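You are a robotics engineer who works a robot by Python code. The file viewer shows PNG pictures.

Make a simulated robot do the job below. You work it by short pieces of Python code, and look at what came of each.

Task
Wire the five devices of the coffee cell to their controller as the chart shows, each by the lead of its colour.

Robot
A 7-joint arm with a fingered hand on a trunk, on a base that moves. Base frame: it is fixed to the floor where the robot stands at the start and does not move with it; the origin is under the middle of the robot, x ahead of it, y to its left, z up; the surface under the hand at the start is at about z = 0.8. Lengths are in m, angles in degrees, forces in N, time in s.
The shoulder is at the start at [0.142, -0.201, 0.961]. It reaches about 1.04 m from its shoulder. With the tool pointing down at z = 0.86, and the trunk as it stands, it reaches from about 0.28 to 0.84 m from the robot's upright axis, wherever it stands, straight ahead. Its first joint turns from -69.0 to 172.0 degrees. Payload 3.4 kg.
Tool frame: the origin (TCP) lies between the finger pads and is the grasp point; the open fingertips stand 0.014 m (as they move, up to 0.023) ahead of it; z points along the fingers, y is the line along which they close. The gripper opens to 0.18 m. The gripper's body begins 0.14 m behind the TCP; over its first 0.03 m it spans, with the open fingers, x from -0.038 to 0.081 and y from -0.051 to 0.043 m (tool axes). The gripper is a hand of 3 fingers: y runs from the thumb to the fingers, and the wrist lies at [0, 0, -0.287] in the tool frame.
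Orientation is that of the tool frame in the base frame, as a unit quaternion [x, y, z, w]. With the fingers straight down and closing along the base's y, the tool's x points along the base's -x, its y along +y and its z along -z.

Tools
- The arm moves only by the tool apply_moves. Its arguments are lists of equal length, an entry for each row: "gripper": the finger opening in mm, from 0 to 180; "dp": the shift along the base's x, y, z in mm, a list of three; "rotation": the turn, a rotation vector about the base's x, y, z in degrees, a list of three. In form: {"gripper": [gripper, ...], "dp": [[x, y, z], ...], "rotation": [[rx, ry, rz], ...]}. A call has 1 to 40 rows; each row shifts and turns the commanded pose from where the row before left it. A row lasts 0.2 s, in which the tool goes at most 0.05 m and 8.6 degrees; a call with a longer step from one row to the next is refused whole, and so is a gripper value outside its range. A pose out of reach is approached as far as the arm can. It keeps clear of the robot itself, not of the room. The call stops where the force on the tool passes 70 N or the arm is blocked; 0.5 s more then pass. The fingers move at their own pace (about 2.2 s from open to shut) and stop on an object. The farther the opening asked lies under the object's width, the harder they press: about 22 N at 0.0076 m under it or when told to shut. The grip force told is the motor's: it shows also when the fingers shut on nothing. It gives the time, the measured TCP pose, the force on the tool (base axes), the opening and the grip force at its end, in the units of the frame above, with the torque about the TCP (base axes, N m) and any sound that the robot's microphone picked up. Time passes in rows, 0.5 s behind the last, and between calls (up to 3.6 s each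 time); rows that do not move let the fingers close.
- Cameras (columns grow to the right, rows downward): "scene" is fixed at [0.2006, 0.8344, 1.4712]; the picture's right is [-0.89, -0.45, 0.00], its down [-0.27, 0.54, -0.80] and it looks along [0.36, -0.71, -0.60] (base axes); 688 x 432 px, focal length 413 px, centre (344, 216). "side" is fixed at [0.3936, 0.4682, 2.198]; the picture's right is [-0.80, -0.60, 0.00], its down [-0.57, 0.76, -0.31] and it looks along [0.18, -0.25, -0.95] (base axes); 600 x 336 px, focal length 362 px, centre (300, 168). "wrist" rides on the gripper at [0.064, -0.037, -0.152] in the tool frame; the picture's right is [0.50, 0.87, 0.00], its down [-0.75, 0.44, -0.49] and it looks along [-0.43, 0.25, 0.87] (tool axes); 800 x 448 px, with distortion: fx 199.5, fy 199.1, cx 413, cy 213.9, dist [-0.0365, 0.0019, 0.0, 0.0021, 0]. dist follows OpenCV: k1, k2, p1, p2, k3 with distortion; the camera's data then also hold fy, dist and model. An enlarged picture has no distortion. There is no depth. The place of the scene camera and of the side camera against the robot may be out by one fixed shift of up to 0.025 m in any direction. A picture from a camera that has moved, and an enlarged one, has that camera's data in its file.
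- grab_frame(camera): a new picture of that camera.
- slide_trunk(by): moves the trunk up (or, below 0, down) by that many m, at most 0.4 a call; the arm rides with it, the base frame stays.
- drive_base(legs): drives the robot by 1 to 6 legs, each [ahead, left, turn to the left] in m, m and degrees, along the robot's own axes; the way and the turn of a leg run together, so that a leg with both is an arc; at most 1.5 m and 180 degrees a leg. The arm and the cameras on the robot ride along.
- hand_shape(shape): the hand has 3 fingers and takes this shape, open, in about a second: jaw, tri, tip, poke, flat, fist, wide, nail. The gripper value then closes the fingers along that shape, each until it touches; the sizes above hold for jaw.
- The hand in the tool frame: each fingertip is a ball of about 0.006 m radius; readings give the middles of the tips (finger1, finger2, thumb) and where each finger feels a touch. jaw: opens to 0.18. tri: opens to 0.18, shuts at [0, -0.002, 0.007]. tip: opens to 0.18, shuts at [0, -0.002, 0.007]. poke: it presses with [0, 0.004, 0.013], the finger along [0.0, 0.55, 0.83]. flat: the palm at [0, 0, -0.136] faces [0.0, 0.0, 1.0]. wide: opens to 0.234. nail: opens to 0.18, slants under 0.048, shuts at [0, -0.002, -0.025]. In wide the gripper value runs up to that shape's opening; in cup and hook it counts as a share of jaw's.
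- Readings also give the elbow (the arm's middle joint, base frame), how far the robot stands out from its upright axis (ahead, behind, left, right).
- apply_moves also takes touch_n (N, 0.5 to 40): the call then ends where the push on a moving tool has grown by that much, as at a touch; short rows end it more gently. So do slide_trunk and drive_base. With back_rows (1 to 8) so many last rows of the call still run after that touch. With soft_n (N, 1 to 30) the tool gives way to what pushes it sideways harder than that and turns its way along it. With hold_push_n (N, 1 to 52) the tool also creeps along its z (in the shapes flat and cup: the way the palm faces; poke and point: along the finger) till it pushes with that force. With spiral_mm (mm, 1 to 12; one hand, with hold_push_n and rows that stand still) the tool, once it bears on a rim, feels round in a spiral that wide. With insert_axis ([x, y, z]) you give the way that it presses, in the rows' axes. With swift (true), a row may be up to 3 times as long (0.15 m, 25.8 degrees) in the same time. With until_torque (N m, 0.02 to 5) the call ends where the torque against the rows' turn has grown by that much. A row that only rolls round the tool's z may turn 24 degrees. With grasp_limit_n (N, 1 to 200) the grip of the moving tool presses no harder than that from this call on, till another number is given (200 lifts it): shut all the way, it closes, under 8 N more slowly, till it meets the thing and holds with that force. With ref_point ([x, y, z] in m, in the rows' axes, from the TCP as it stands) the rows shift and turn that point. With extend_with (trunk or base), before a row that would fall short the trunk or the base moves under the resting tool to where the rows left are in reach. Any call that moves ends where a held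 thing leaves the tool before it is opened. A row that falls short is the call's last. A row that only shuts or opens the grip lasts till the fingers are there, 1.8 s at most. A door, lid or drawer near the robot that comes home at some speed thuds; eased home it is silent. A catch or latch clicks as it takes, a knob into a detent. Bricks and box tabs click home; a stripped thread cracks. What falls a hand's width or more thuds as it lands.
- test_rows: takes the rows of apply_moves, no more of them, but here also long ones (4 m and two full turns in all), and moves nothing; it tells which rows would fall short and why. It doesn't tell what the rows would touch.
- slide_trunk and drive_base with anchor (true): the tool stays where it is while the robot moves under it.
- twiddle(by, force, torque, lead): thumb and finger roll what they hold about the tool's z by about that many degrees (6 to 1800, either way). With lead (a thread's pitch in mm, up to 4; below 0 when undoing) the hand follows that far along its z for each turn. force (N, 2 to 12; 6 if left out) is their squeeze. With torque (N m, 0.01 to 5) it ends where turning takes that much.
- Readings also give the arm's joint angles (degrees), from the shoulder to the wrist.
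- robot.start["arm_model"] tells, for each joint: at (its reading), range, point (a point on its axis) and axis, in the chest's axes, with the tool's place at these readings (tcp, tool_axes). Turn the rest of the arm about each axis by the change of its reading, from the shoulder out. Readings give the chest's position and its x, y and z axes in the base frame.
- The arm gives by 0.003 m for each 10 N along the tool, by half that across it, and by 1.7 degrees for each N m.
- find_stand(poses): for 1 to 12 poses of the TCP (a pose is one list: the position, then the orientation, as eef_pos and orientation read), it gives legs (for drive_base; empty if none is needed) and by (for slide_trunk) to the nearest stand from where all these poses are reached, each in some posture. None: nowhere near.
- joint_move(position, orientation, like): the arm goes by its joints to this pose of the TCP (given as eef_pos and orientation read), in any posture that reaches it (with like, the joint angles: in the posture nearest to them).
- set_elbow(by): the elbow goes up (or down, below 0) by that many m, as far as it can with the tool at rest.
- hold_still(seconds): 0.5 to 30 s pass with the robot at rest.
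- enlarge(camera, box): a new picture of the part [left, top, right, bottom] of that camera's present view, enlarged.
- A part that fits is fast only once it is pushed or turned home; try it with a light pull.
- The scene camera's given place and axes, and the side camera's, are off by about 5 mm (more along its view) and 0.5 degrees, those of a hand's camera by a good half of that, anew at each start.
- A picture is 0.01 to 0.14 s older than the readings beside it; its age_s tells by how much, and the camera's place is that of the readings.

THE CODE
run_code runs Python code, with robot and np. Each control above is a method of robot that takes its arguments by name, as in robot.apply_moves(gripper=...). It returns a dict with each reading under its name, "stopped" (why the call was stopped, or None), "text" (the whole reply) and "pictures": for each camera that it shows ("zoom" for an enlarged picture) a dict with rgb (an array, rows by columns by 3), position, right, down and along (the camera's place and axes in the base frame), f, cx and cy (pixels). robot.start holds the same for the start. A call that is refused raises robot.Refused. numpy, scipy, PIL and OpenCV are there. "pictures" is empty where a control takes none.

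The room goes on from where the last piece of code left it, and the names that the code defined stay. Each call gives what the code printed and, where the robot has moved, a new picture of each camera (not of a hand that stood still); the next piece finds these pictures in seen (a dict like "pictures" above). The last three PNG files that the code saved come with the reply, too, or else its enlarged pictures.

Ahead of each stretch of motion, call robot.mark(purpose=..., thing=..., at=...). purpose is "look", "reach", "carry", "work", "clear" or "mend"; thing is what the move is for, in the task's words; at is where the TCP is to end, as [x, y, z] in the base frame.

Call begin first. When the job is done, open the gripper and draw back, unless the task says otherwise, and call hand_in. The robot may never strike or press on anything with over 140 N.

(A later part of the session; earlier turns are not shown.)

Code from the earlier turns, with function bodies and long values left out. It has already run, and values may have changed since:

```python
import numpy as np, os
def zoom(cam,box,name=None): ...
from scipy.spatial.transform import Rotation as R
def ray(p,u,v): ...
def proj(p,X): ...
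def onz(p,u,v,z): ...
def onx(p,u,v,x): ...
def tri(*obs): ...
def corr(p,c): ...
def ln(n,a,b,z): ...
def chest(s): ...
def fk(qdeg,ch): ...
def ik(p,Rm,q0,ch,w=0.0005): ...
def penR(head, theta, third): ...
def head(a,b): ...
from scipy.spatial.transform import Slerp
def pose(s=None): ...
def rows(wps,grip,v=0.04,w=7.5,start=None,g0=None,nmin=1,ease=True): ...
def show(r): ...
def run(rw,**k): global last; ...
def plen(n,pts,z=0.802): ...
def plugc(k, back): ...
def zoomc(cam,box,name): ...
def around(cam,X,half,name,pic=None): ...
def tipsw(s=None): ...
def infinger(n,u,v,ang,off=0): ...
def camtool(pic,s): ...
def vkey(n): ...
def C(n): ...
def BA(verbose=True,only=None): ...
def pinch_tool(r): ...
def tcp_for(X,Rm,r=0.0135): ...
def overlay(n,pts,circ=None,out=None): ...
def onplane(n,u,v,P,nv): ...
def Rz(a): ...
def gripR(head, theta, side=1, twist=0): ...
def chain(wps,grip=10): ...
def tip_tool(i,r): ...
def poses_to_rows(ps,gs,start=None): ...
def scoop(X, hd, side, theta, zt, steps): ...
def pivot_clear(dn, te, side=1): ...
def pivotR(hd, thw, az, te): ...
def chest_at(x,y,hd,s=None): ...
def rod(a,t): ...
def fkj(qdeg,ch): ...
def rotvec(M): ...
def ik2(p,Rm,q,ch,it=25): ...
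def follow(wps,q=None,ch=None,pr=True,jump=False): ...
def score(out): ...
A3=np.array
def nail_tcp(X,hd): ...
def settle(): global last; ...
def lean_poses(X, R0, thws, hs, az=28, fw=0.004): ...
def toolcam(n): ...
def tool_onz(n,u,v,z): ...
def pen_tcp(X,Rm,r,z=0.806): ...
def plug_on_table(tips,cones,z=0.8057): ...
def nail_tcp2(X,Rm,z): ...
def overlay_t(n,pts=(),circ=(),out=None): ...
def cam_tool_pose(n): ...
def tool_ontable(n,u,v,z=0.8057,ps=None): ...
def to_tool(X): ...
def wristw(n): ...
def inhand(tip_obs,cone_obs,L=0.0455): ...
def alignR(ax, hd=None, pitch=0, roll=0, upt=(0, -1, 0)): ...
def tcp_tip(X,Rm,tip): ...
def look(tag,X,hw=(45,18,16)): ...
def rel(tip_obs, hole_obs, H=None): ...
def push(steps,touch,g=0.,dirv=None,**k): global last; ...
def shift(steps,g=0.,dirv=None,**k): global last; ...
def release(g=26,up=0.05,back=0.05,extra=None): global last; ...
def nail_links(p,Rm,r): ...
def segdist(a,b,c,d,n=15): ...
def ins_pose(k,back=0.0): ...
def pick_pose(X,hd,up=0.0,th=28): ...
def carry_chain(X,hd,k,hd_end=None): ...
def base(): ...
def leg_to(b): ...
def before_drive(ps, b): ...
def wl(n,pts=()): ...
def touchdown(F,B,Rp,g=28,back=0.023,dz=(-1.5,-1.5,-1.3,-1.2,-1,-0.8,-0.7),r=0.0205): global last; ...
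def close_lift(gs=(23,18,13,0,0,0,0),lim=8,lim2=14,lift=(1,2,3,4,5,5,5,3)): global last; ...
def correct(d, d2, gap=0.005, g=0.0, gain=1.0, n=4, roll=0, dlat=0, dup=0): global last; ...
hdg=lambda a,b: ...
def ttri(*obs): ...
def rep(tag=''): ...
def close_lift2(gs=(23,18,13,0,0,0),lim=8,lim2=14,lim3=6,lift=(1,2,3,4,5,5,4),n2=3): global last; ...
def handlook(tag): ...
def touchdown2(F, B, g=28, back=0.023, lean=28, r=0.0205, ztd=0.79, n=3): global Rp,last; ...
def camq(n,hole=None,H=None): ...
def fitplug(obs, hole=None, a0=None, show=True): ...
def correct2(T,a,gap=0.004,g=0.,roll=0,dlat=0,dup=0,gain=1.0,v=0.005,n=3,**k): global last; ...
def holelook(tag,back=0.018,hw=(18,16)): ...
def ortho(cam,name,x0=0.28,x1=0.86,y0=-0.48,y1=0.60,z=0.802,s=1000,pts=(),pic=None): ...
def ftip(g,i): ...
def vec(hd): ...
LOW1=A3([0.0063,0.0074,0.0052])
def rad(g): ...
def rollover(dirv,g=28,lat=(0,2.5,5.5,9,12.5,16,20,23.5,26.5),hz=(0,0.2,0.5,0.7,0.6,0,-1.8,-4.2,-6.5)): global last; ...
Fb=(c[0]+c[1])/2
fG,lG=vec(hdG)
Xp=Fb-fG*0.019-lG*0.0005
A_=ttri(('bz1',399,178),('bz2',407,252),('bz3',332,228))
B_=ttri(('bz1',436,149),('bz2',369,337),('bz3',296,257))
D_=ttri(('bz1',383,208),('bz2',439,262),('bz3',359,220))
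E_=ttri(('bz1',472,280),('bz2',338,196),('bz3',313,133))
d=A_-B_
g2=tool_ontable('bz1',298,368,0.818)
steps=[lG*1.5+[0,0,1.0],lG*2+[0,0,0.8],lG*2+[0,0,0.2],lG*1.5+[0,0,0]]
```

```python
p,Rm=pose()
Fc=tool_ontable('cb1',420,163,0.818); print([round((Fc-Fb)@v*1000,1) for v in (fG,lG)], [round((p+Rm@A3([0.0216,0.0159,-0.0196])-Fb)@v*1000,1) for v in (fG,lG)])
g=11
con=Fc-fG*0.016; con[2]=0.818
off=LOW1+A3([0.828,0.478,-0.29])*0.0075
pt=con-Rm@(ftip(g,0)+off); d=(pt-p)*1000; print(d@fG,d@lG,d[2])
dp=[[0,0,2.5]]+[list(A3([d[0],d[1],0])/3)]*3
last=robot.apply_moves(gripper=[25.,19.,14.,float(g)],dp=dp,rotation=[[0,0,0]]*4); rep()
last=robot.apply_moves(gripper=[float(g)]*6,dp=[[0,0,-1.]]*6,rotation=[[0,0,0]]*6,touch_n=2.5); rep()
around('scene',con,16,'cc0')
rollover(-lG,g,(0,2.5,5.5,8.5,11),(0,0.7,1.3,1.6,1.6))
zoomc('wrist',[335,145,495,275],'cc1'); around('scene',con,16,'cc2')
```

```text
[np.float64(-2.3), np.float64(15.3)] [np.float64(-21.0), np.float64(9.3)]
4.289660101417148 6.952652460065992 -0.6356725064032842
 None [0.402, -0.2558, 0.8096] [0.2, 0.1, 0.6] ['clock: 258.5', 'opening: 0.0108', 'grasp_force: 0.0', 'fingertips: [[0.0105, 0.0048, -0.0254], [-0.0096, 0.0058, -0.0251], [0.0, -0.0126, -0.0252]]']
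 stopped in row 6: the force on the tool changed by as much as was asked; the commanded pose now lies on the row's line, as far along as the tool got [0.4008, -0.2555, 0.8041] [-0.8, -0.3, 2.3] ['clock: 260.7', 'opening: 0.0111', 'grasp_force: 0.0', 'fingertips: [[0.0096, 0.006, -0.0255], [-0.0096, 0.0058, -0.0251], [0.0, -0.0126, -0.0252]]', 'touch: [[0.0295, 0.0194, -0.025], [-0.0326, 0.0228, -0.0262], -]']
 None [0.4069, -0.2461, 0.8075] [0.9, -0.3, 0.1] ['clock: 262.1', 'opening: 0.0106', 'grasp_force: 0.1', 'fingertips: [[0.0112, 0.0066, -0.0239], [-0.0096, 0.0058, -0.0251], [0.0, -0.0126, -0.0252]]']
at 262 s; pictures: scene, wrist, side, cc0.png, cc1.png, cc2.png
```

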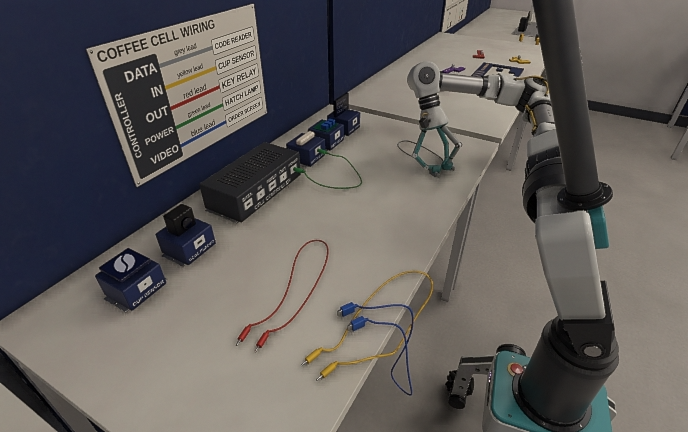

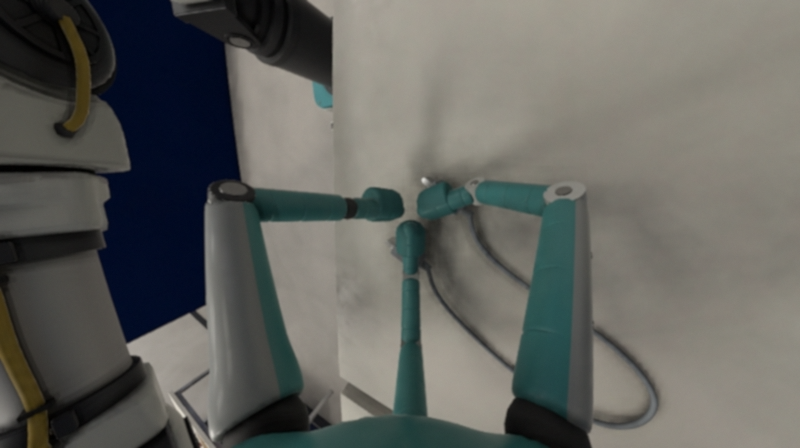

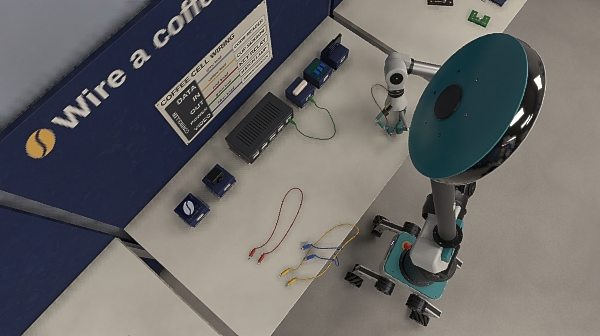

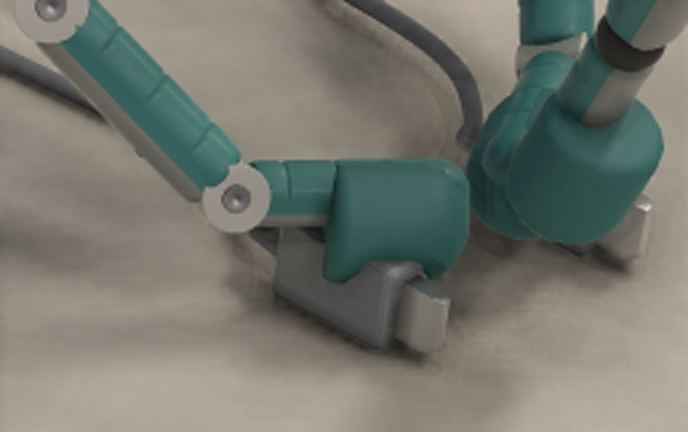

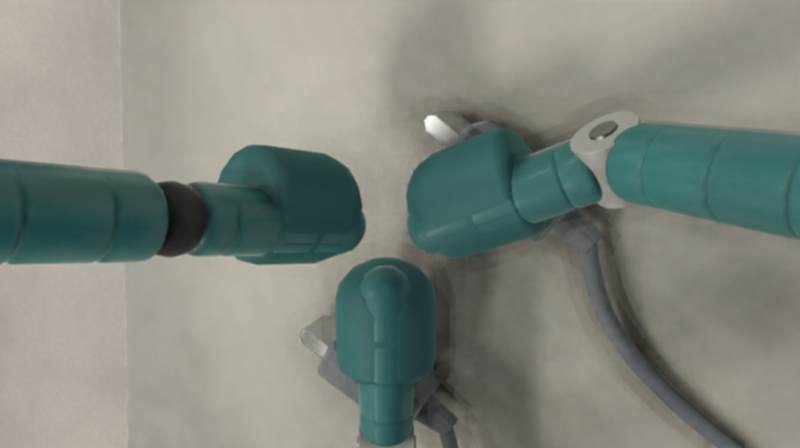

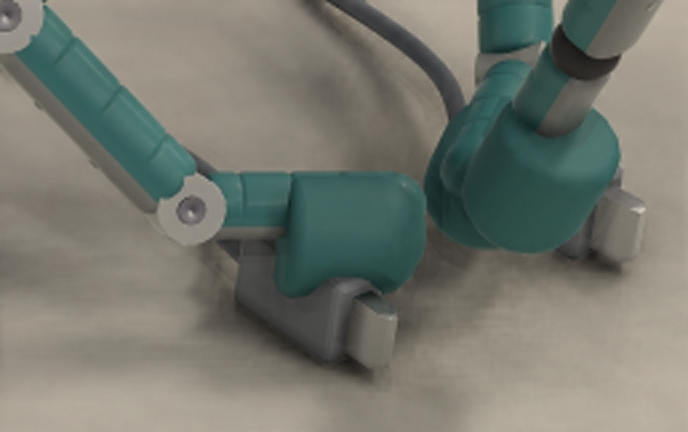

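```python
Tt=ttri(('cc1',428,122),('cc2',389,312)); Cc=tool_ontable('cc1',590,248,0.809); print(Tt,Cc,hdg(Tt,Cc))
hdG=hdg(Tt,Cc); fG,lG=vec(hdG); Mb=A3([Tt[0],Tt[1],0.8])-fG*0.0225
def tanR(hd,lean,side=-1): return penR(hd+90*side,lean,'thumb')
def pinch_tcp(X,Rm,r=0.012): return A3(X)-Rm@A3([0,-0.25*r,-0.0248])   # X: midway between thumb tip and finger line
R0=tanR(hdG,17); p0=pinch_tcp(Mb+[0,0,0.0106],R0)
piv=Mb-lG*0.0051
def rolled(phi,lift=0.,sh=0.):
    dR=R.from_rotvec(fG*np.radians(phi)).as_matrix()
    return piv+dR@(p0-piv)+A3([0,0,lift])-lG*sh, dR@R0
for phi,l in [(0,0),(26,0.002),(52,0.0065)]:
    a,b=rolled(phi,l); 
    pts=[A3([0,-0.012,-0.025]),A3([0,-0.042,-0.046]),A3([0,-0.086,-0.078]),A3([0.0104,0.006,-0.025]),A3([-0.0104,0.006,-0.025])]
    print(phi,[(round((a+b@x-piv)@fG*1000),round((a+b@x-piv)@-lG*1000,1),round(((a+b@x)[2]-0.8)*1000,1)) for x in pts])
p,Rm=pose()
print(robot.test_rows(**chain([(p+[0,0,0.015],Rm),(p0+[0,0,0.02],R0),(p0,R0),rolled(26,0.002),rolled(52,0.0065),rolled(60,0.02)],26))['text'])
```

```text
tool [24.8 -3.8 -6.9] radial 25.1 [0.1, 0.1] world [ 0.4189 -0.2243  0.8153]
[ 0.4189 -0.2243  0.8153] [ 0.4569 -0.2485  0.809 ] 147.51895607509218
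0 [(0, np.float64(3.4), np.float64(13.4)), (0, np.float64(26.0), np.float64(42.3)), (0, np.float64(58.7), np.float64(85.7)), (-10, np.float64(-13.8), np.float64(8.2)), (10, np.float64(-13.8), np.float64(8.2))]
26 [(0, np.float64(9.0), np.float64(12.6)), (0, np.float64(41.9), np.float64(28.6)), (0, np.float64(90.4), np.float64(53.3)), (-10, np.float64(-8.8), np.float64(15.4)), (10, np.float64(-8.8), np.float64(15.4))]
52 [(0, np.float64(12.7), np.float64(12.0)), (0, np.float64(49.3), np.float64(12.0)), (0, np.float64(103.7), np.float64(13.0)), (-10, np.float64(-2.0), np.float64(22.4)), (10, np.float64(-2.0), np.float64(22.4))]
every row is in reach
fingertips at the last pose, as now bent (base frame): [[0.45, -0.239, 0.834], [0.433, -0.227, 0.835], [0.448, -0.221, 0.823]]
at 262 s; pictures: scene, wrist, side
```

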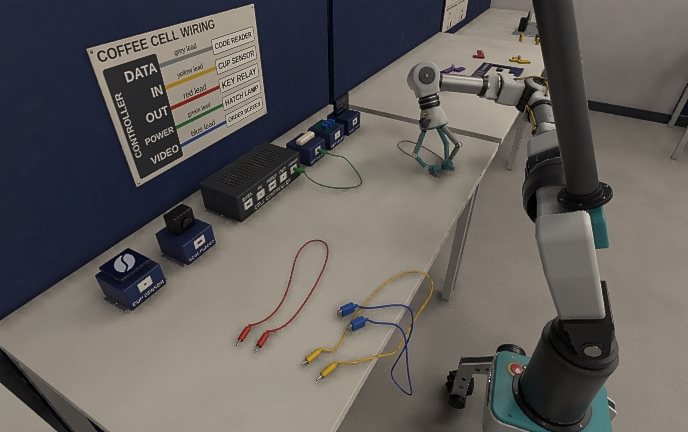

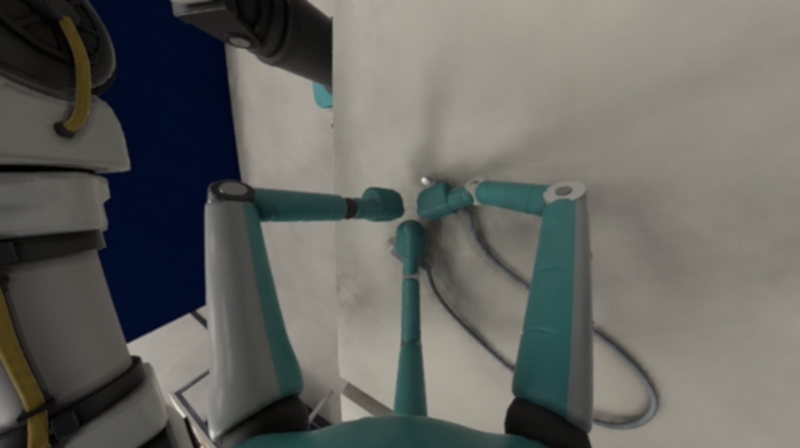

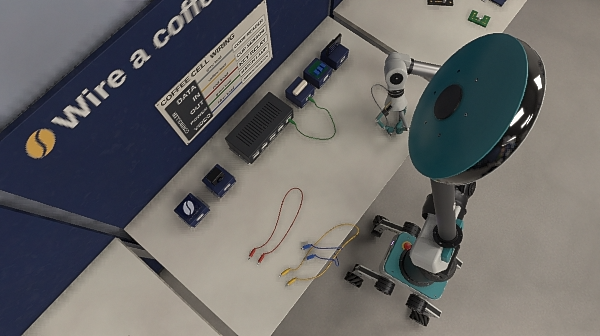

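```python
p,Rm=pose()
mid=Slerp([0,1],R.from_matrix([Rm,R0]))(0.7).as_matrix()
c0=p+Rm@A3([0,0,-0.025]); c1=p0+R0@A3([0,0,-0.025])
pm=c0+(c1-c0)*0.85; pm[2]=0.842; pm=pm-mid@A3([0,0,-0.025])
robot.mark(purpose='reach',thing='grey plug, to lay it flat',at=list(p0))
rw=rows([(p+[0,0,0.008],Rm),(pm,mid),(p0+[0,0,0.012],R0)],28,v=0.012,w=8,g0=11)
last=robot.apply_moves(**rw); rep()
wl('cd1',[Tt,Cc]); around('scene',Mb,18,'cd2'); around('side',Mb,16,'cd3')
```

```text
None [0.4412, -0.2322, 0.7974] [-0.2, 0.3, 0.2] ['clock: 265.6', 'opening: 0.0279', 'grasp_force: 0.0', 'fingertips: [[0.0179, 0.0105, -0.0259], [-0.017, 0.0094, -0.0251], [-0.0003, -0.021, -0.0252]]']
at 266 s; pictures: scene, wrist, side, cd1.png, cd2.png, cd3.png
```

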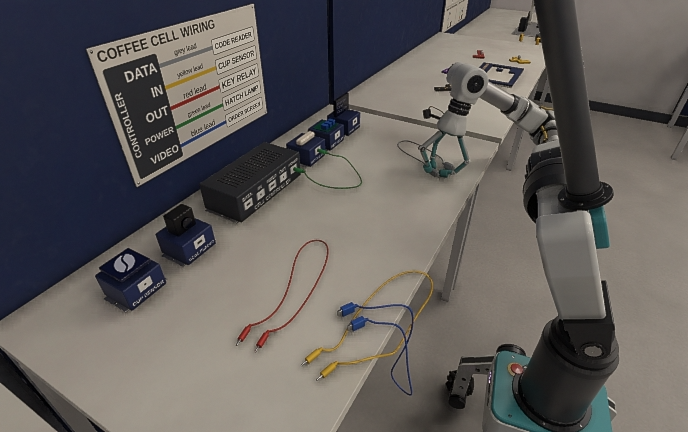

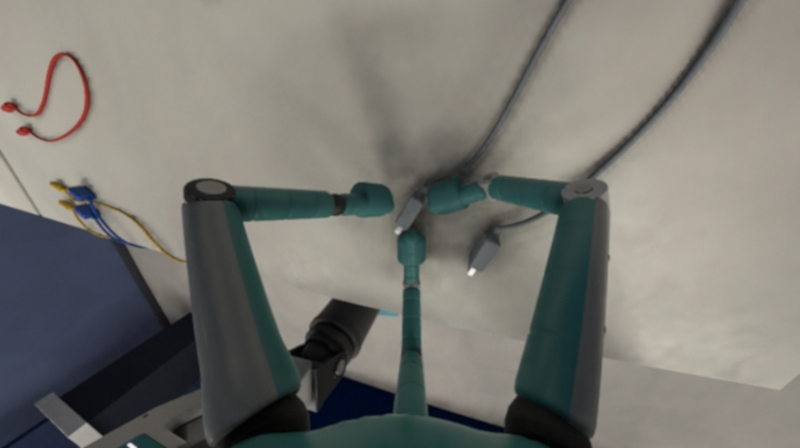

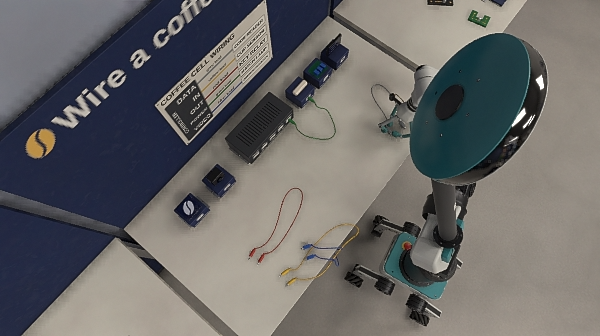

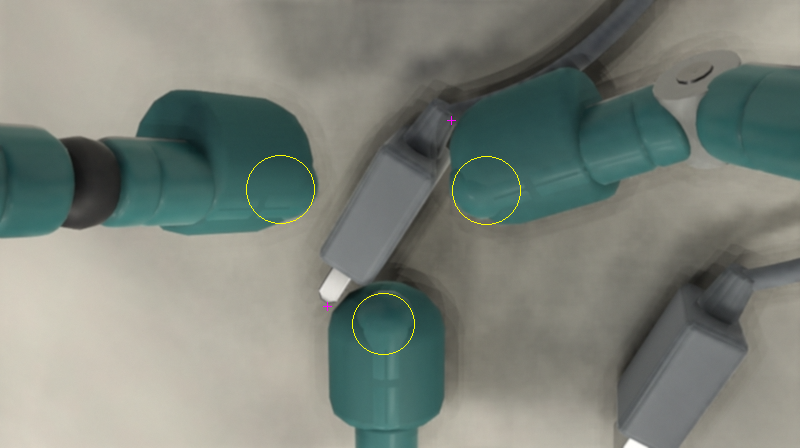

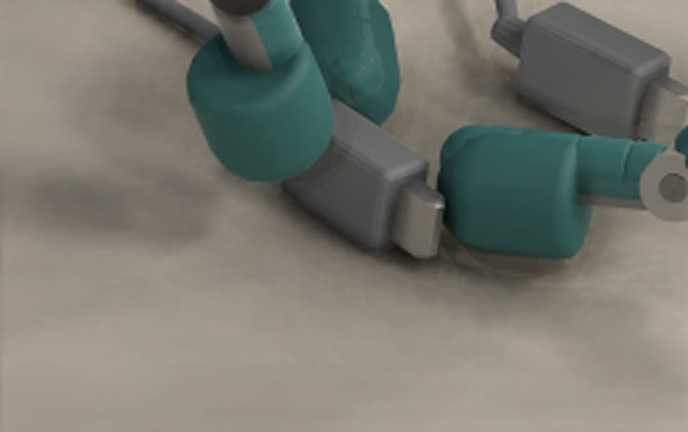

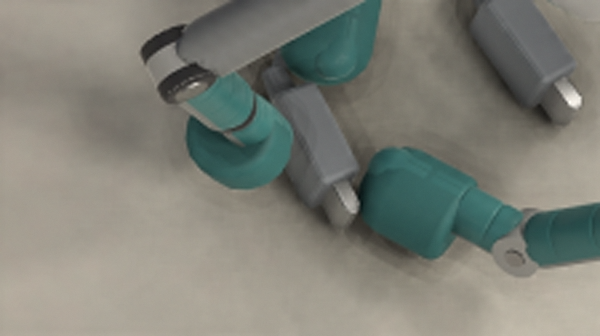

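```python
c=np.array([tool_ontable('cd1',u,v,0.817) for u,v in [(320,253),(366,284),(388,143),(436,166)]])
Fa=(c[0]+c[1])/2; Ra=(c[2]+c[3])/2; print(np.linalg.norm(Fa-Ra),np.linalg.norm(c[0]-c[1]),hdg(Fa,Ra))
hdG=hdg(Fa,Ra); fG,lG=vec(hdG); Mb=(Fa+Ra)/2; Mb[2]=0.8
R0=tanR(hdG,17); p0=pinch_tcp(Mb+[0,0,0.0106],R0); piv=Mb-lG*0.0051
p,Rm=pose(); print((p0-p)*1000)
last=robot.apply_moves(**rows([(p0+[0,0,0.006],R0),(p0,R0)],26,v=0.005,w=4),touch_n=2.5); rep()
last=robot.apply_moves(gripper=[20.,14.,0.,0.,0.],dp=[[0,0,0]]*5,rotation=[[0,0,0]]*5,grasp_limit_n=6); rep()
wl('ce1'); around('scene',Mb,18,'ce2'); around('side',Mb,16,'ce3')
```

```text
0.027708082817019572 0.010839590222298977 149.04669194538792
[  1.4203   0.3061 -11.3935]
 None [0.4427, -0.2322, 0.7859] [0.3, 0.1, 1.4] ['clock: 266.9', 'opening: 0.0258', 'grasp_force: 0.0', 'fingertips: [[0.017, 0.0097, -0.0252], [-0.0154, 0.0096, -0.0255], [-0.0009, -0.0195, -0.0253]]', 'touch: [[0.0215, 0.0173, -0.0188], -, -]']
 None [0.4427, -0.2323, 0.786] [0.3, -0.6, 1.2] ['clock: 268.8', 'opening: 0.0163', 'grasp_force: 6.2', 'fingertips: [[0.0116, 0.0067, -0.026], [-0.01, 0.0064, -0.0254], [0.0006, -0.0153, -0.0255]]', 'touch: [[0.0089, 0.0017, -0.0217], [-0.0082, 0.0007, -0.0221], [0.0004, -0.0104, -0.0254]]']
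at 269 s; pictures: scene, wrist, side, ce1.png, ce2.png, ce3.png
```

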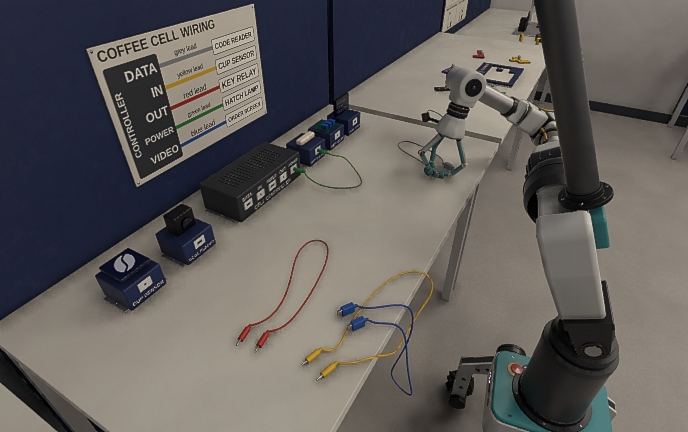

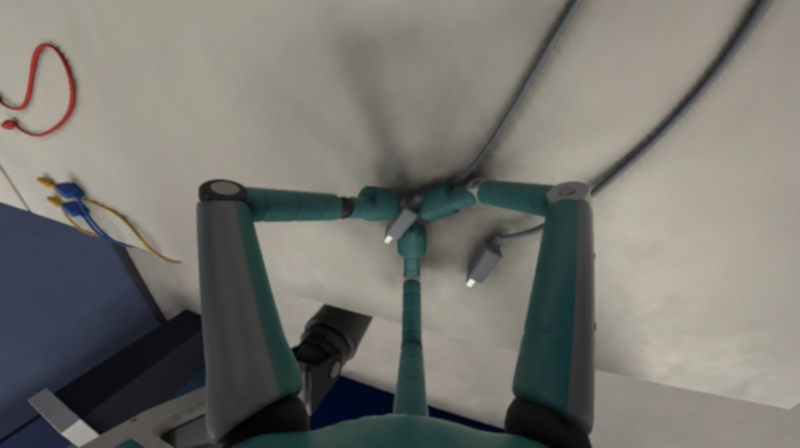

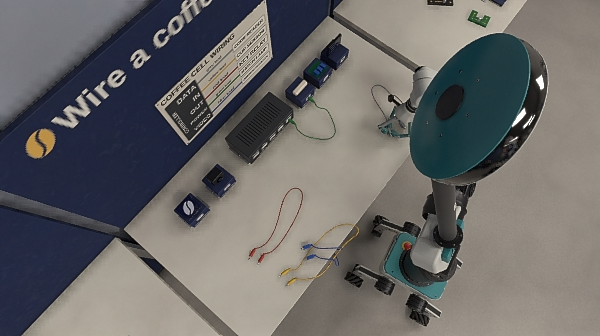

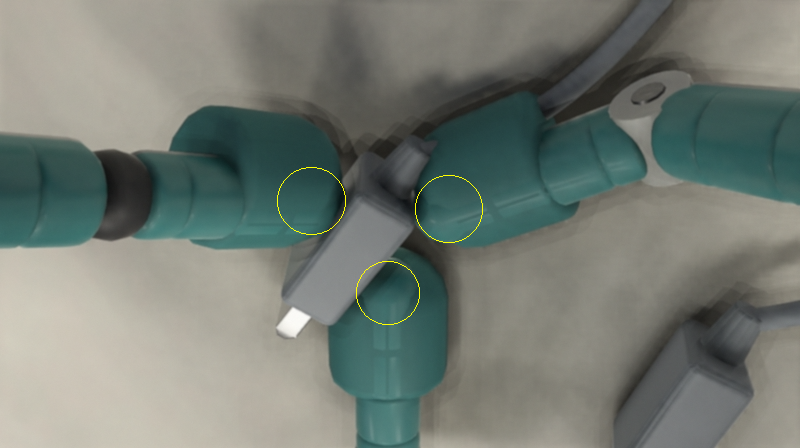

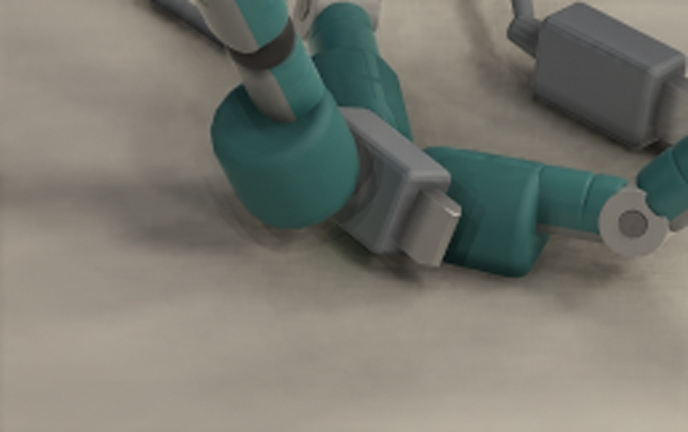

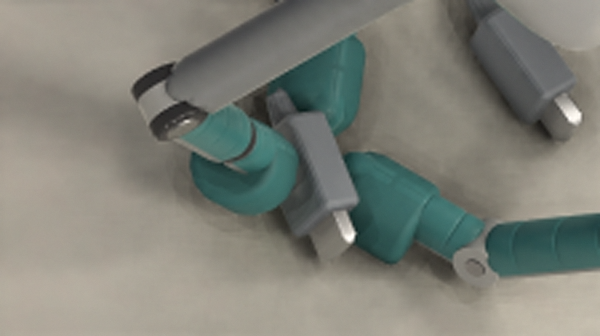

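```python
A_=ttri(('ce1',281,298),('ce2',408,181),('ce3',330,209))
B_=ttri(('ce1',292,255),('ce2',383,256),('ce3',298,236))
D_=ttri(('ce1',330,326),('ce2',449,177),('ce3',358,203))
for nm,x in zip('ABD',(A_,B_,D_)): print(nm,[round((x-piv)@v*1000,1) for v in (fG,-lG)],round((x[2]-0.8)*1000,1))
d=A_-B_; print('tilt right',np.degrees(np.arctan2(d@-lG,d[2]))); d=A_-D_; print(np.degrees(np.arctan2(-d[2],d@-lG)))
print([( ((x-piv)@fG*1000).round(1),((x-piv)@-lG*1000).round(1),round((x[2]-.8)*1000,1)) for x in tipsw()])
```

```text
tool [-18.4 -10.3 -30.9] radial 21.1 [1.7, 0.4, 1.6] world [ 0.4275 -0.2221  0.8186]
tool [-18.3 -10.1 -15.4] radial 20.9 [1.4, 1.0, 1.0] world [ 0.4298 -0.2184  0.8037]
tool [-18.9  -0.4 -31.5] radial 18.9 [1.0, 0.5, 0.5] world [ 0.422  -0.23    0.8163]
A [np.float64(18.0), np.float64(-0.1)] 18.6
B [np.float64(18.0), np.float64(4.2)] 3.7
D [np.float64(18.6), np.float64(-9.7)] 16.3
tilt right -16.155716434763633
-13.897361783746947
[(np.float64(-11.8), np.float64(-15.1), np.float64(8.9)), (np.float64(9.8), np.float64(-14.5), np.float64(8.4)), (np.float64(-1.0), np.float64(6.1), np.float64(14.9))]
at 269 s; pictures: none, as the robot has not moved
```

```python
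p,Rm=pose(); tp=np.array(last['fingertips']); Tth=tp[2]
def at_rho(rho,pt_tool,u,h,ax):
    # hand pose with roll rho toward the thumb, a given tool point at lateral u (right +), height h, axial ax from the pivot
    Rr=tanR(hdG,-rho); X=piv-lG*u+fG*ax; X[2]=0.8+h
    return X-Rr@pt_tool,Rr
wps=[at_rho(0,Tth,0.008,0.0165,-0.001),at_rho(18,Tth,0.011,0.0140,-0.001),at_rho(35,Tth,0.015,0.0112,-0.001)]
robot.mark(purpose='work',thing='grey plug, lay it flat',at=list(wps[-1][0]))
last=robot.apply_moves(**rows(wps,0,v=0.01,w=6.5)); rep()
wl('cf1'); around('scene',Mb,30,'cf2'); around('side',Mb,22,'cf3')
```

```text
None [0.4354, -0.2419, 0.7984] [-0.5, -0.2, -0.4] ['clock: 271.5', 'opening: 0.0166', 'grasp_force: 6.1', 'fingertips: [[0.0105, 0.0059, -0.0256], [-0.0097, 0.0057, -0.0268], [0.0006, -0.0153, -0.0255]]', 'touch: [[0.0088, 0.0023, -0.0254], [-0.0092, 0.0009, -0.0221], [0.0003, -0.0106, -0.0259]]']
at 271 s; pictures: scene, wrist, side, cf1.png, cf2.png, cf3.png
```

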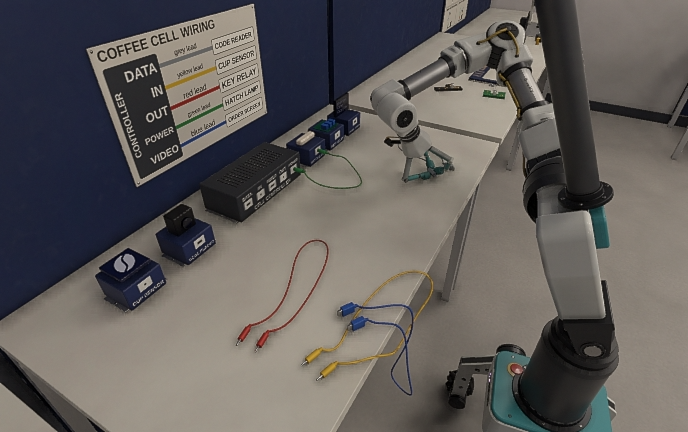

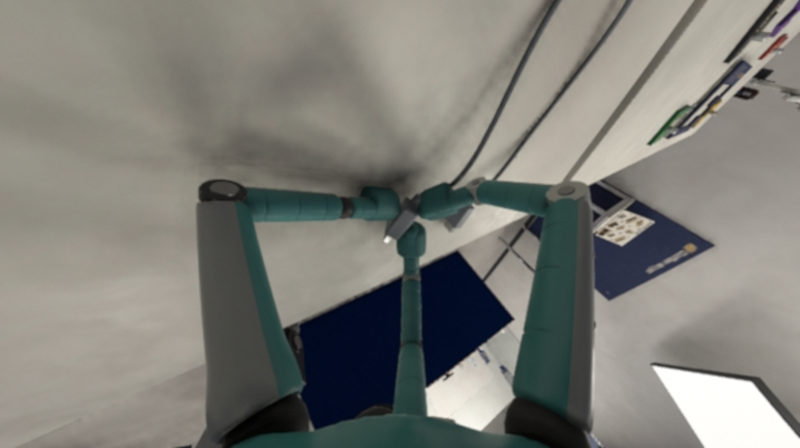

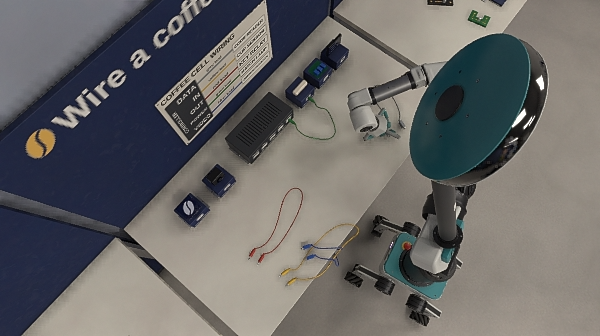

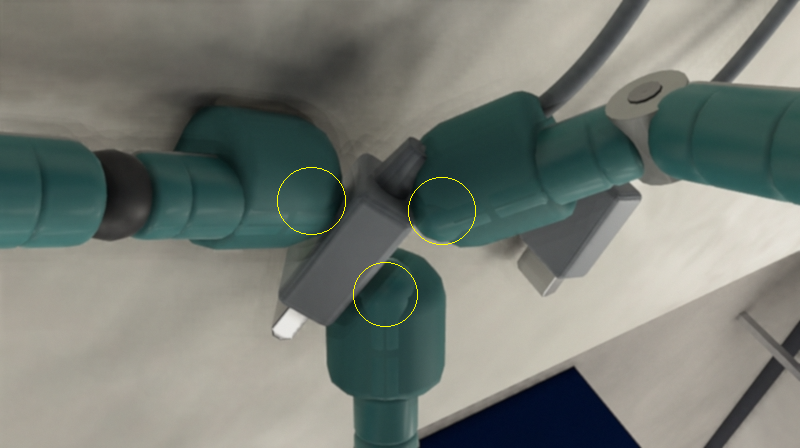

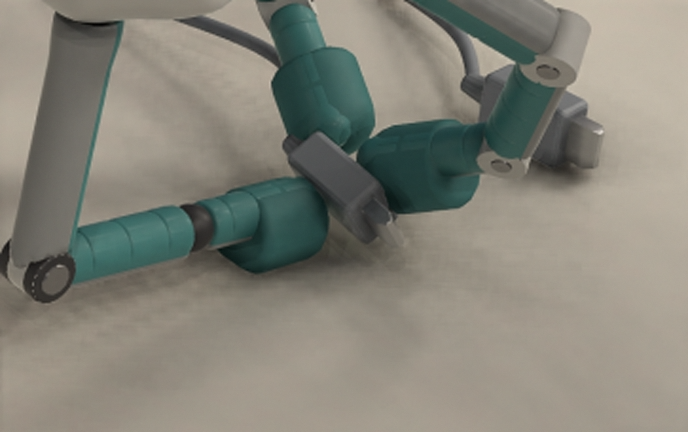

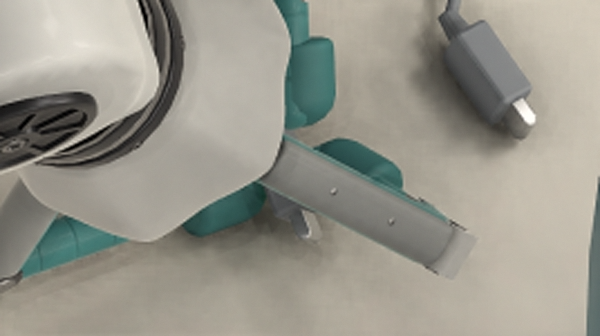

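```python
def uh(x): return (round((x-piv)@fG*1000,1),round((x-piv)@-lG*1000,1),round((x[2]-0.8)*1000,1))
p,Rm=pose()
print('tips',[uh(x) for x in tipsw()])
print('touch',[uh(p+Rm@A3(t)) for t in [[0.0088,0.0023,-0.0254],[-0.0092,0.0009,-0.0221],[0.0003,-0.0106,-0.0259]]])
for nm,t in [('top front right',[-18.9,-10.5,-30.9]),('bottom front right',[-18.9,-10.3,-13]),('top front left',[-18.9,-0.3,-31]),('bottom front left',[-18.9,-0.1,-13])]: print(nm,uh(p+Rm@A3(t)/1000))
print(uh(ttri(('cf2',35,268),('cf3',3,262))))
print(uh(ttri(('cf1',279,298),('cf2',345,206))), uh(ttri(('cf1',327,325),('cf2',375,178))))
```

```text
tips [(np.float64(-9.5), np.float64(-3.2), np.float64(22.7)), (np.float64(10.7), np.float64(-2.4), np.float64(23.7)), (np.float64(0.5), np.float64(14.1), np.float64(10.6))]
touch [(np.float64(-7.8), np.float64(-0.4), np.float64(20.5)), (np.float64(10.2), np.float64(-1.2), np.float64(17.1)), (np.float64(0.8), np.float64(10.5), np.float64(13.6))]
top front right (np.float64(20.0), np.float64(13.2), np.float64(17.8))
bottom front right (np.float64(20.0), np.float64(2.8), np.float64(3.3))
top front left (np.float64(19.9), np.float64(4.9), np.float64(23.7))
bottom front left (np.float64(19.9), np.float64(-5.6), np.float64(9.1))
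tool [  2.3 -82.1 -80.4] radial 82.2 [1.5, 1.5] world [ 0.4953 -0.1457  0.8175]
(np.float64(-0.8), np.float64(100.3), np.float64(17.5))
tool [-16.8 -11.9 -32.1] radial 20.6 [0.5, 0.5] world [ 0.4354 -0.2092  0.818 ]
tool [-17.7  -1.5 -32.4] radial 17.7 [0.6, 0.6] world [ 0.4304 -0.2159  0.8242]
(np.float64(17.9), np.float64(15.1), np.float64(18.0)) (np.float64(18.7), np.float64(6.7), np.float64(24.2))
at 271 s; pictures: none, as the robot has not moved
```

```python
def Npt(g): return ftip(g,1)+A3([0.0015,-0.005,0.004])
def Tpt(g): return A3([0,-rad(g)-0.0003,-0.025])
N0=A3([-0.0092,0.0009,-0.0221])
keys=[(39.5,None,0.0005,0.0168,0.0102),(31,21,0.002,0.0160,0.0102),(23,23,0.005,0.0150,0.009),(16,23,0.008,0.0136,0.008),(11,23,0.0105,0.0120,0.008)]
W=[]
for rho,g,u,h,ax in keys:
    a,b=at_rho(rho,N0 if g is None else Npt(g),u,h,ax); W.append((a,b))
    print(rho,'thumb',uh(a+b@(Tth if g is None else Tpt(g))),'mid joint',uh(a+b@((Tth if g is None else Tpt(g))+A3([0.002,-0.067,-0.055]))))
def exact_rows(W,gs,start=None,sub=None):
    p,Rm=start or pose(); dp=[];dr=[];gg=[]
    for i,((a,b),g) in enumerate(zip(W,gs)):
        d=(a-p)*1000; r=R.from_matrix(b@Rm.T).as_rotvec(degrees=True)
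        n=max(int(np.ceil(np.linalg.norm(r)/8.4)),int(np.ceil(np.linalg.norm(d)/48)),1 if sub is None else sub[i])
        dp+=[list(d/n)]*n; dr+=[list(r/n)]*n; gg+=[float(g)]*n; p,Rm=a,b
    return dict(gripper=gg,dp=dp,rotation=dr)
last=robot.apply_moves(**exact_rows(W[:3],[0,21,23],sub=[2,2,2])); rep()
wl('cg1'); around('scene',Mb,24,'cg2'); around('side',Mb,22,'cg3')
```

```text
39.5 thumb (np.float64(0.4), np.float64(15.2), np.float64(9.1)) mid joint (np.float64(-1.6), np.float64(101.8), np.float64(8.9))
31 thumb (np.float64(-3.0), np.float64(22.0), np.float64(9.1)) mid joint (np.float64(-5.0), np.float64(107.8), np.float64(21.7))
23 thumb (np.float64(-5.1), np.float64(27.3), np.float64(10.3)) mid joint (np.float64(-7.1), np.float64(110.5), np.float64(34.8))
16 thumb (np.float64(-6.1), np.float64(30.7), np.float64(11.7)) mid joint (np.float64(-8.1), np.float64(110.3), np.float64(46.1))
11 thumb (np.float64(-6.1), np.float64(33.3), np.float64(12.0)) mid joint (np.float64(-8.1), np.float64(109.6), np.float64(53.3))
 None [0.4488, -0.2337, 0.795] [0.5, 0.8, 0.0] ['clock: 273.2', 'opening: 0.0228', 'grasp_force: 0.1', 'fingertips: [[0.0151, 0.0078, -0.0258], [-0.0148, 0.009, -0.0259], [0.0002, -0.0169, -0.0246]]']
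at 273 s; pictures: scene, wrist, side, cg1.png, cg2.png, cg3.png
```

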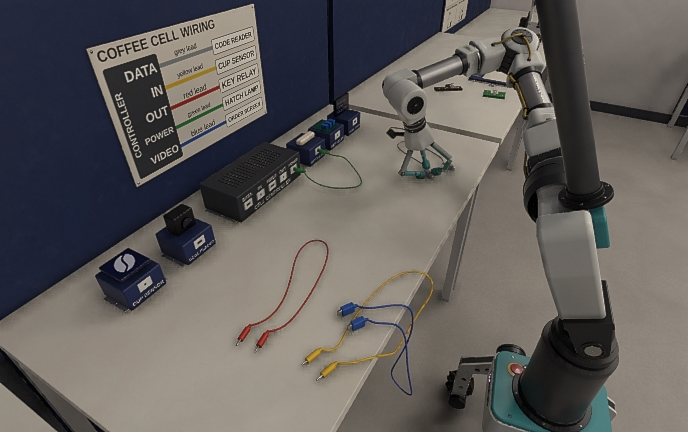

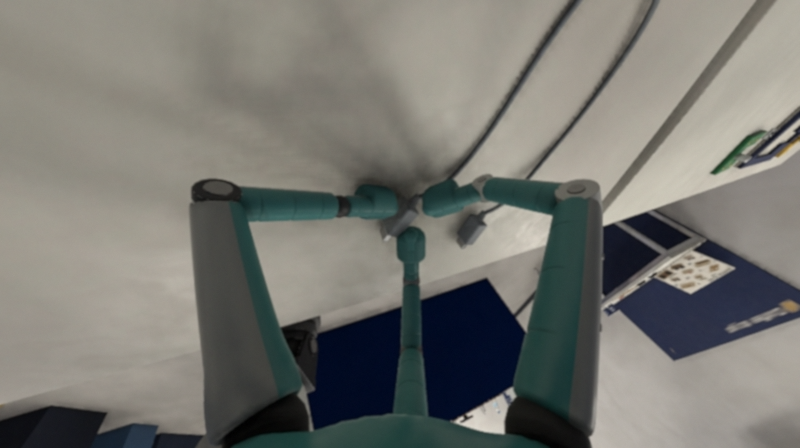

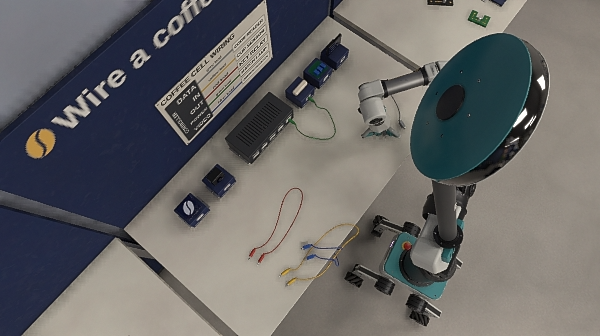

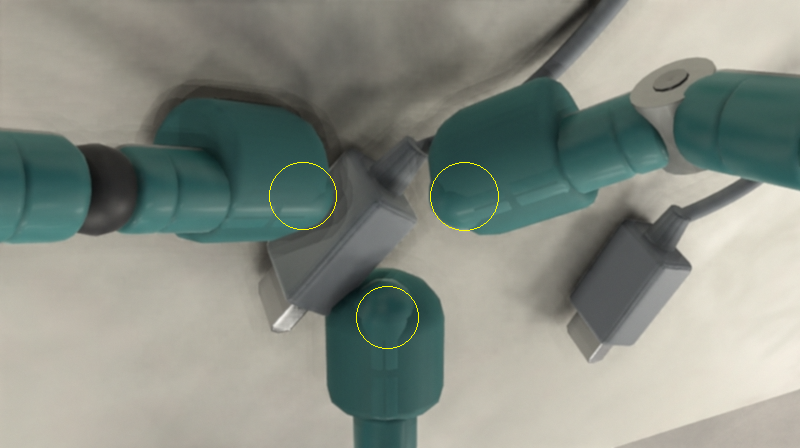

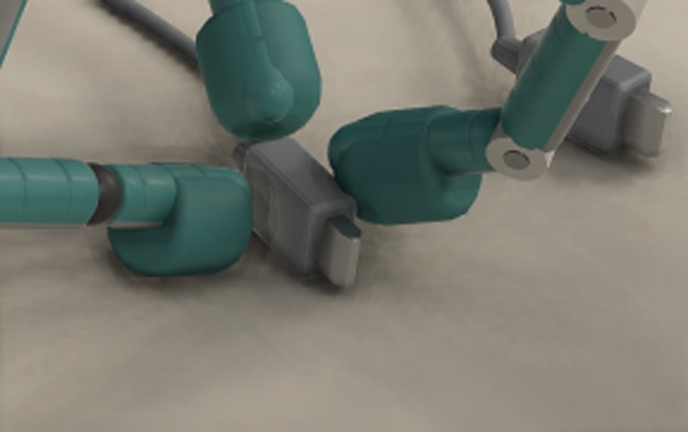

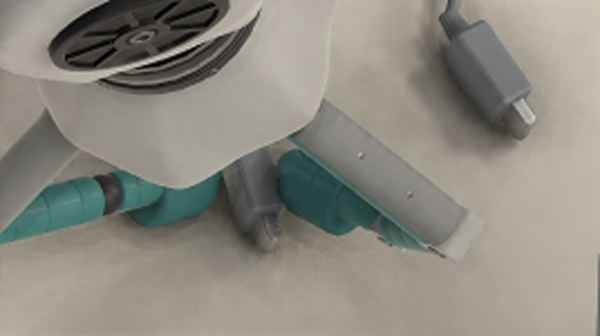

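```python
c=np.array([onz(C('cg2'),u,v,0.8175) for u,v in [(312,207),(353,199),(249,150),(292,139)]])
c1=np.array([tool_ontable('cg1',u,v,0.8175) for u,v in [(291,300),(330,316),(380,203),(416,218)]])
for cc in (c,c1):
    Fa=(cc[0]+cc[1])/2; Ra=(cc[2]+cc[3])/2; print(uh(Fa),uh(Ra),np.linalg.norm(Fa-Ra).round(4),np.linalg.norm(cc[0]-cc[1]).round(4),hdg(Fa,Ra))
for o in [(('cg1',291,300),('cg2',312,207),('cg3',250,212)),(('cg1',330,316),('cg2',353,199),('cg3',277,205)),(('cg1',380,203),('cg2',249,150)),(('cg1',416,218),('cg2',292,139)),(('cg1',268,243),('cg2',310,280))]:
    print(uh(ttri(*o)))
print('tips',[uh(x) for x in tipsw()])
print('G2',uh(onz(C('cg3'),515,95,0.818)),uh(onz(C('cg3'),470,25,0.818)))
```

```text
(np.float64(15.4), np.float64(15.8), np.float64(17.5)) (np.float64(-9.2), np.float64(11.5), np.float64(17.5)) 0.025 0.0096 138.93987732243895
(np.float64(13.3), np.float64(16.2), np.float64(17.5)) (np.float64(-12.5), np.float64(11.3), np.float64(17.5)) 0.0262 0.0102 138.3683907915952
tool [-19.7  -9.3 -27.4] radial 21.8 [0.3, 0.8, 0.8] world [ 0.442  -0.2069  0.8164]
(np.float64(13.4), np.float64(20.4), np.float64(16.4))
tool [-21.3  -0.8 -24.1] radial 21.4 [0.6, 1.0, 1.4] world [ 0.4358 -0.2138  0.8168]
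(np.float64(15.1), np.float64(11.3), np.float64(16.8))
tool [  5.8  -4.3 -24.4] radial 7.2 [0.1, 0.1] world [ 0.4608 -0.225   0.8157]
(np.float64(-12.1), np.float64(14.5), np.float64(15.7))
tool [  4.3   4.8 -20.4] radial 6.4 [0.5, 0.5] world [ 0.4544 -0.2327  0.8156]
(np.float64(-10.5), np.float64(4.6), np.float64(15.6))
tool [-20.8 -15.2 -10.4] radial 25.8 [0.9, 0.9] world [ 0.4403 -0.2075  0.7986]
(np.float64(14.6), np.float64(19.0), np.float64(-1.4))
tips [(np.float64(-21.3), np.float64(3.9), np.float64(21.8)), (np.float64(8.6), np.float64(3.0), np.float64(22.3)), (np.float64(-6.5), np.float64(26.2), np.float64(10.9))]
G2 (np.float64(9.9), np.float64(-71.6), np.float64(18.0)) (np.float64(-16.6), np.float64(-69.6), np.float64(18.0))
at 273 s; pictures: none, as the robot has not moved
```

```python
hdG=138.5; Mb=piv+fG*0.0012-lG*0.0132; Mb[2]=0.8; fG,lG=vec(hdG)
def T_at(lean,pt_tool,X): Rr=tanR(hdG,lean); return A3(X)-Rr@pt_tool,Rr
Tp=A3([0.0004,-0.0153,-0.0255])
XT=Mb-lG*0.0099+[0,0,0.0152]
p1,R1=T_at(5,Tp,XT)
p,Rm=pose(); print((p1-p)*1000)
piv=Mb+lG*0.0051   # foot edge for a fall to the left
def ul(x): return (round((x-piv)@fG*1000,1),round((x-piv)@lG*1000,1),round((x[2]-0.8)*1000,1))
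print([ul(p1+R1@ftip(25,i)) for i in range(3)])
W2=[T_at(20,Tp,piv+lG*(-0.009-0.008)+[0,0,0.0215]),T_at(36,Tp,piv+lG*(-0.0028-0.014)+[0,0,0.0235])]
print(robot.test_rows(**chain([(p1,R1)]+W2,25))['text'])
last=robot.apply_moves(**rows([(p1,R1)],25,v=0.006,w=7)); rep()
wl('ch1')
```

```text
[-2.4166 12.2881 -6.5364]
[(np.float64(-16.2), np.float64(9.7), np.float64(12.1)), (np.float64(17.0), np.float64(9.7), np.float64(12.1)), (np.float64(0.4), np.float64(-18.9), np.float64(14.6))]
every row is in reach
fingertips at the last pose, as now bent (base frame): [[0.455, -0.234, 0.81], [0.432, -0.215, 0.81], [0.457, -0.209, 0.824]]
 None [0.4464, -0.2207, 0.788] [-0.1, 0.2, -0.6] ['clock: 275.0', 'opening: 0.0242', 'grasp_force: 0.1', 'fingertips: [[0.017, 0.0091, -0.025], [-0.0159, 0.0083, -0.025], [-0.0002, -0.0193, -0.0239]]']
at 275 s; pictures: scene, wrist, side, ch1.png
```

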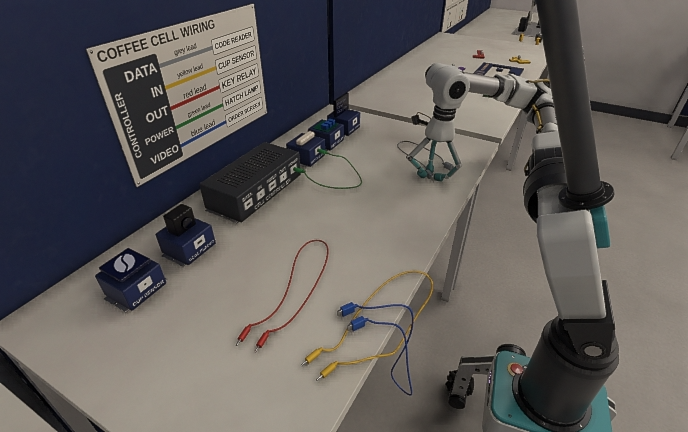

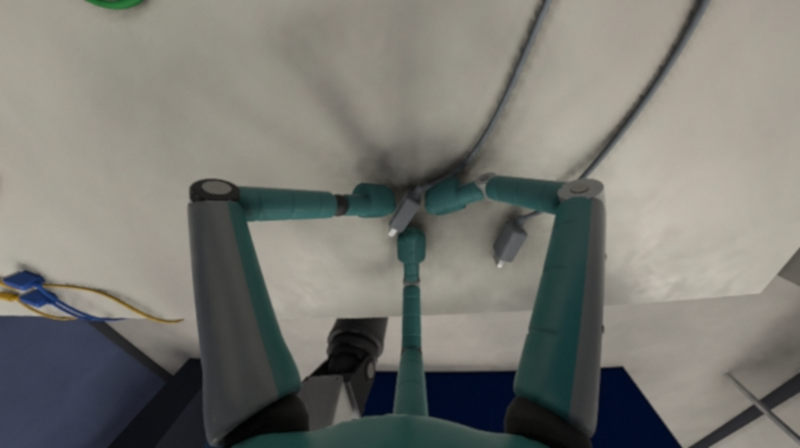

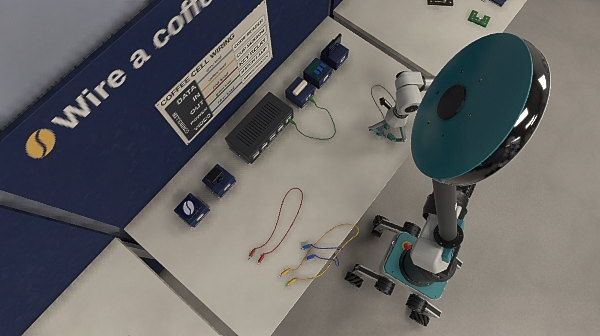

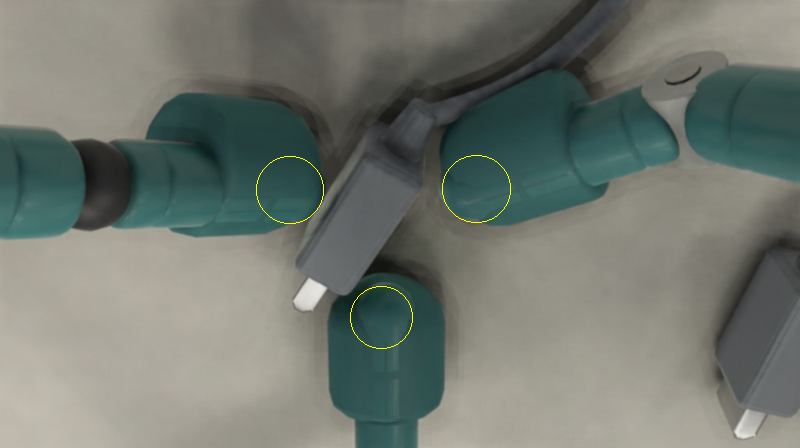

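```python
c=np.array([tool_ontable('ch1',u,v,0.817) for u,v in [(295,263),(347,296),(366,153),(421,181)]])
Fa=(c[0]+c[1])/2; Ra=(c[2]+c[3])/2; print(ul(Fa),ul(Ra),hdg(Fa,Ra),np.linalg.norm(Fa-Ra), to_tool([Fa,Ra])*1000)
p,Rm=pose(); dax=float(((Fa+Ra)/2-(p+Rm@Tp))@fG); print('axial',dax)
last=robot.apply_moves(gripper=[21.,15.,0.,0.,0.],dp=[list(fG*dax*500)]*2+[[0,0,0]]*3,rotation=[[0,0,0]]*5,grasp_limit_n=5); rep()
wl('ci1')
```

```text
(np.float64(12.5), np.float64(-6.8), np.float64(17.0)) (np.float64(-14.1), np.float64(-6.7), np.float64(17.0)) 138.3146386250497 0.026547087692969578 [[-11.5984  -6.7681 -28.5243]
 [ 14.9482  -6.6214 -28.5419]]
axial -0.0012959059233458392
 None [0.4457, -0.2225, 0.7887] [-0.3, -0.2, -0.2] ['clock: 276.4', 'opening: 0.0164', 'grasp_force: 5.6', 'fingertips: [[0.0097, 0.0071, -0.026], [-0.0096, 0.0074, -0.0256], [0.0001, -0.014, -0.0264]]', 'touch: [[0.01, 0.0014, -0.022], [-0.0086, 0.0022, -0.0232], [-0.0003, -0.0099, -0.0253]]']
at 276 s; pictures: scene, wrist, side, ci1.png
```

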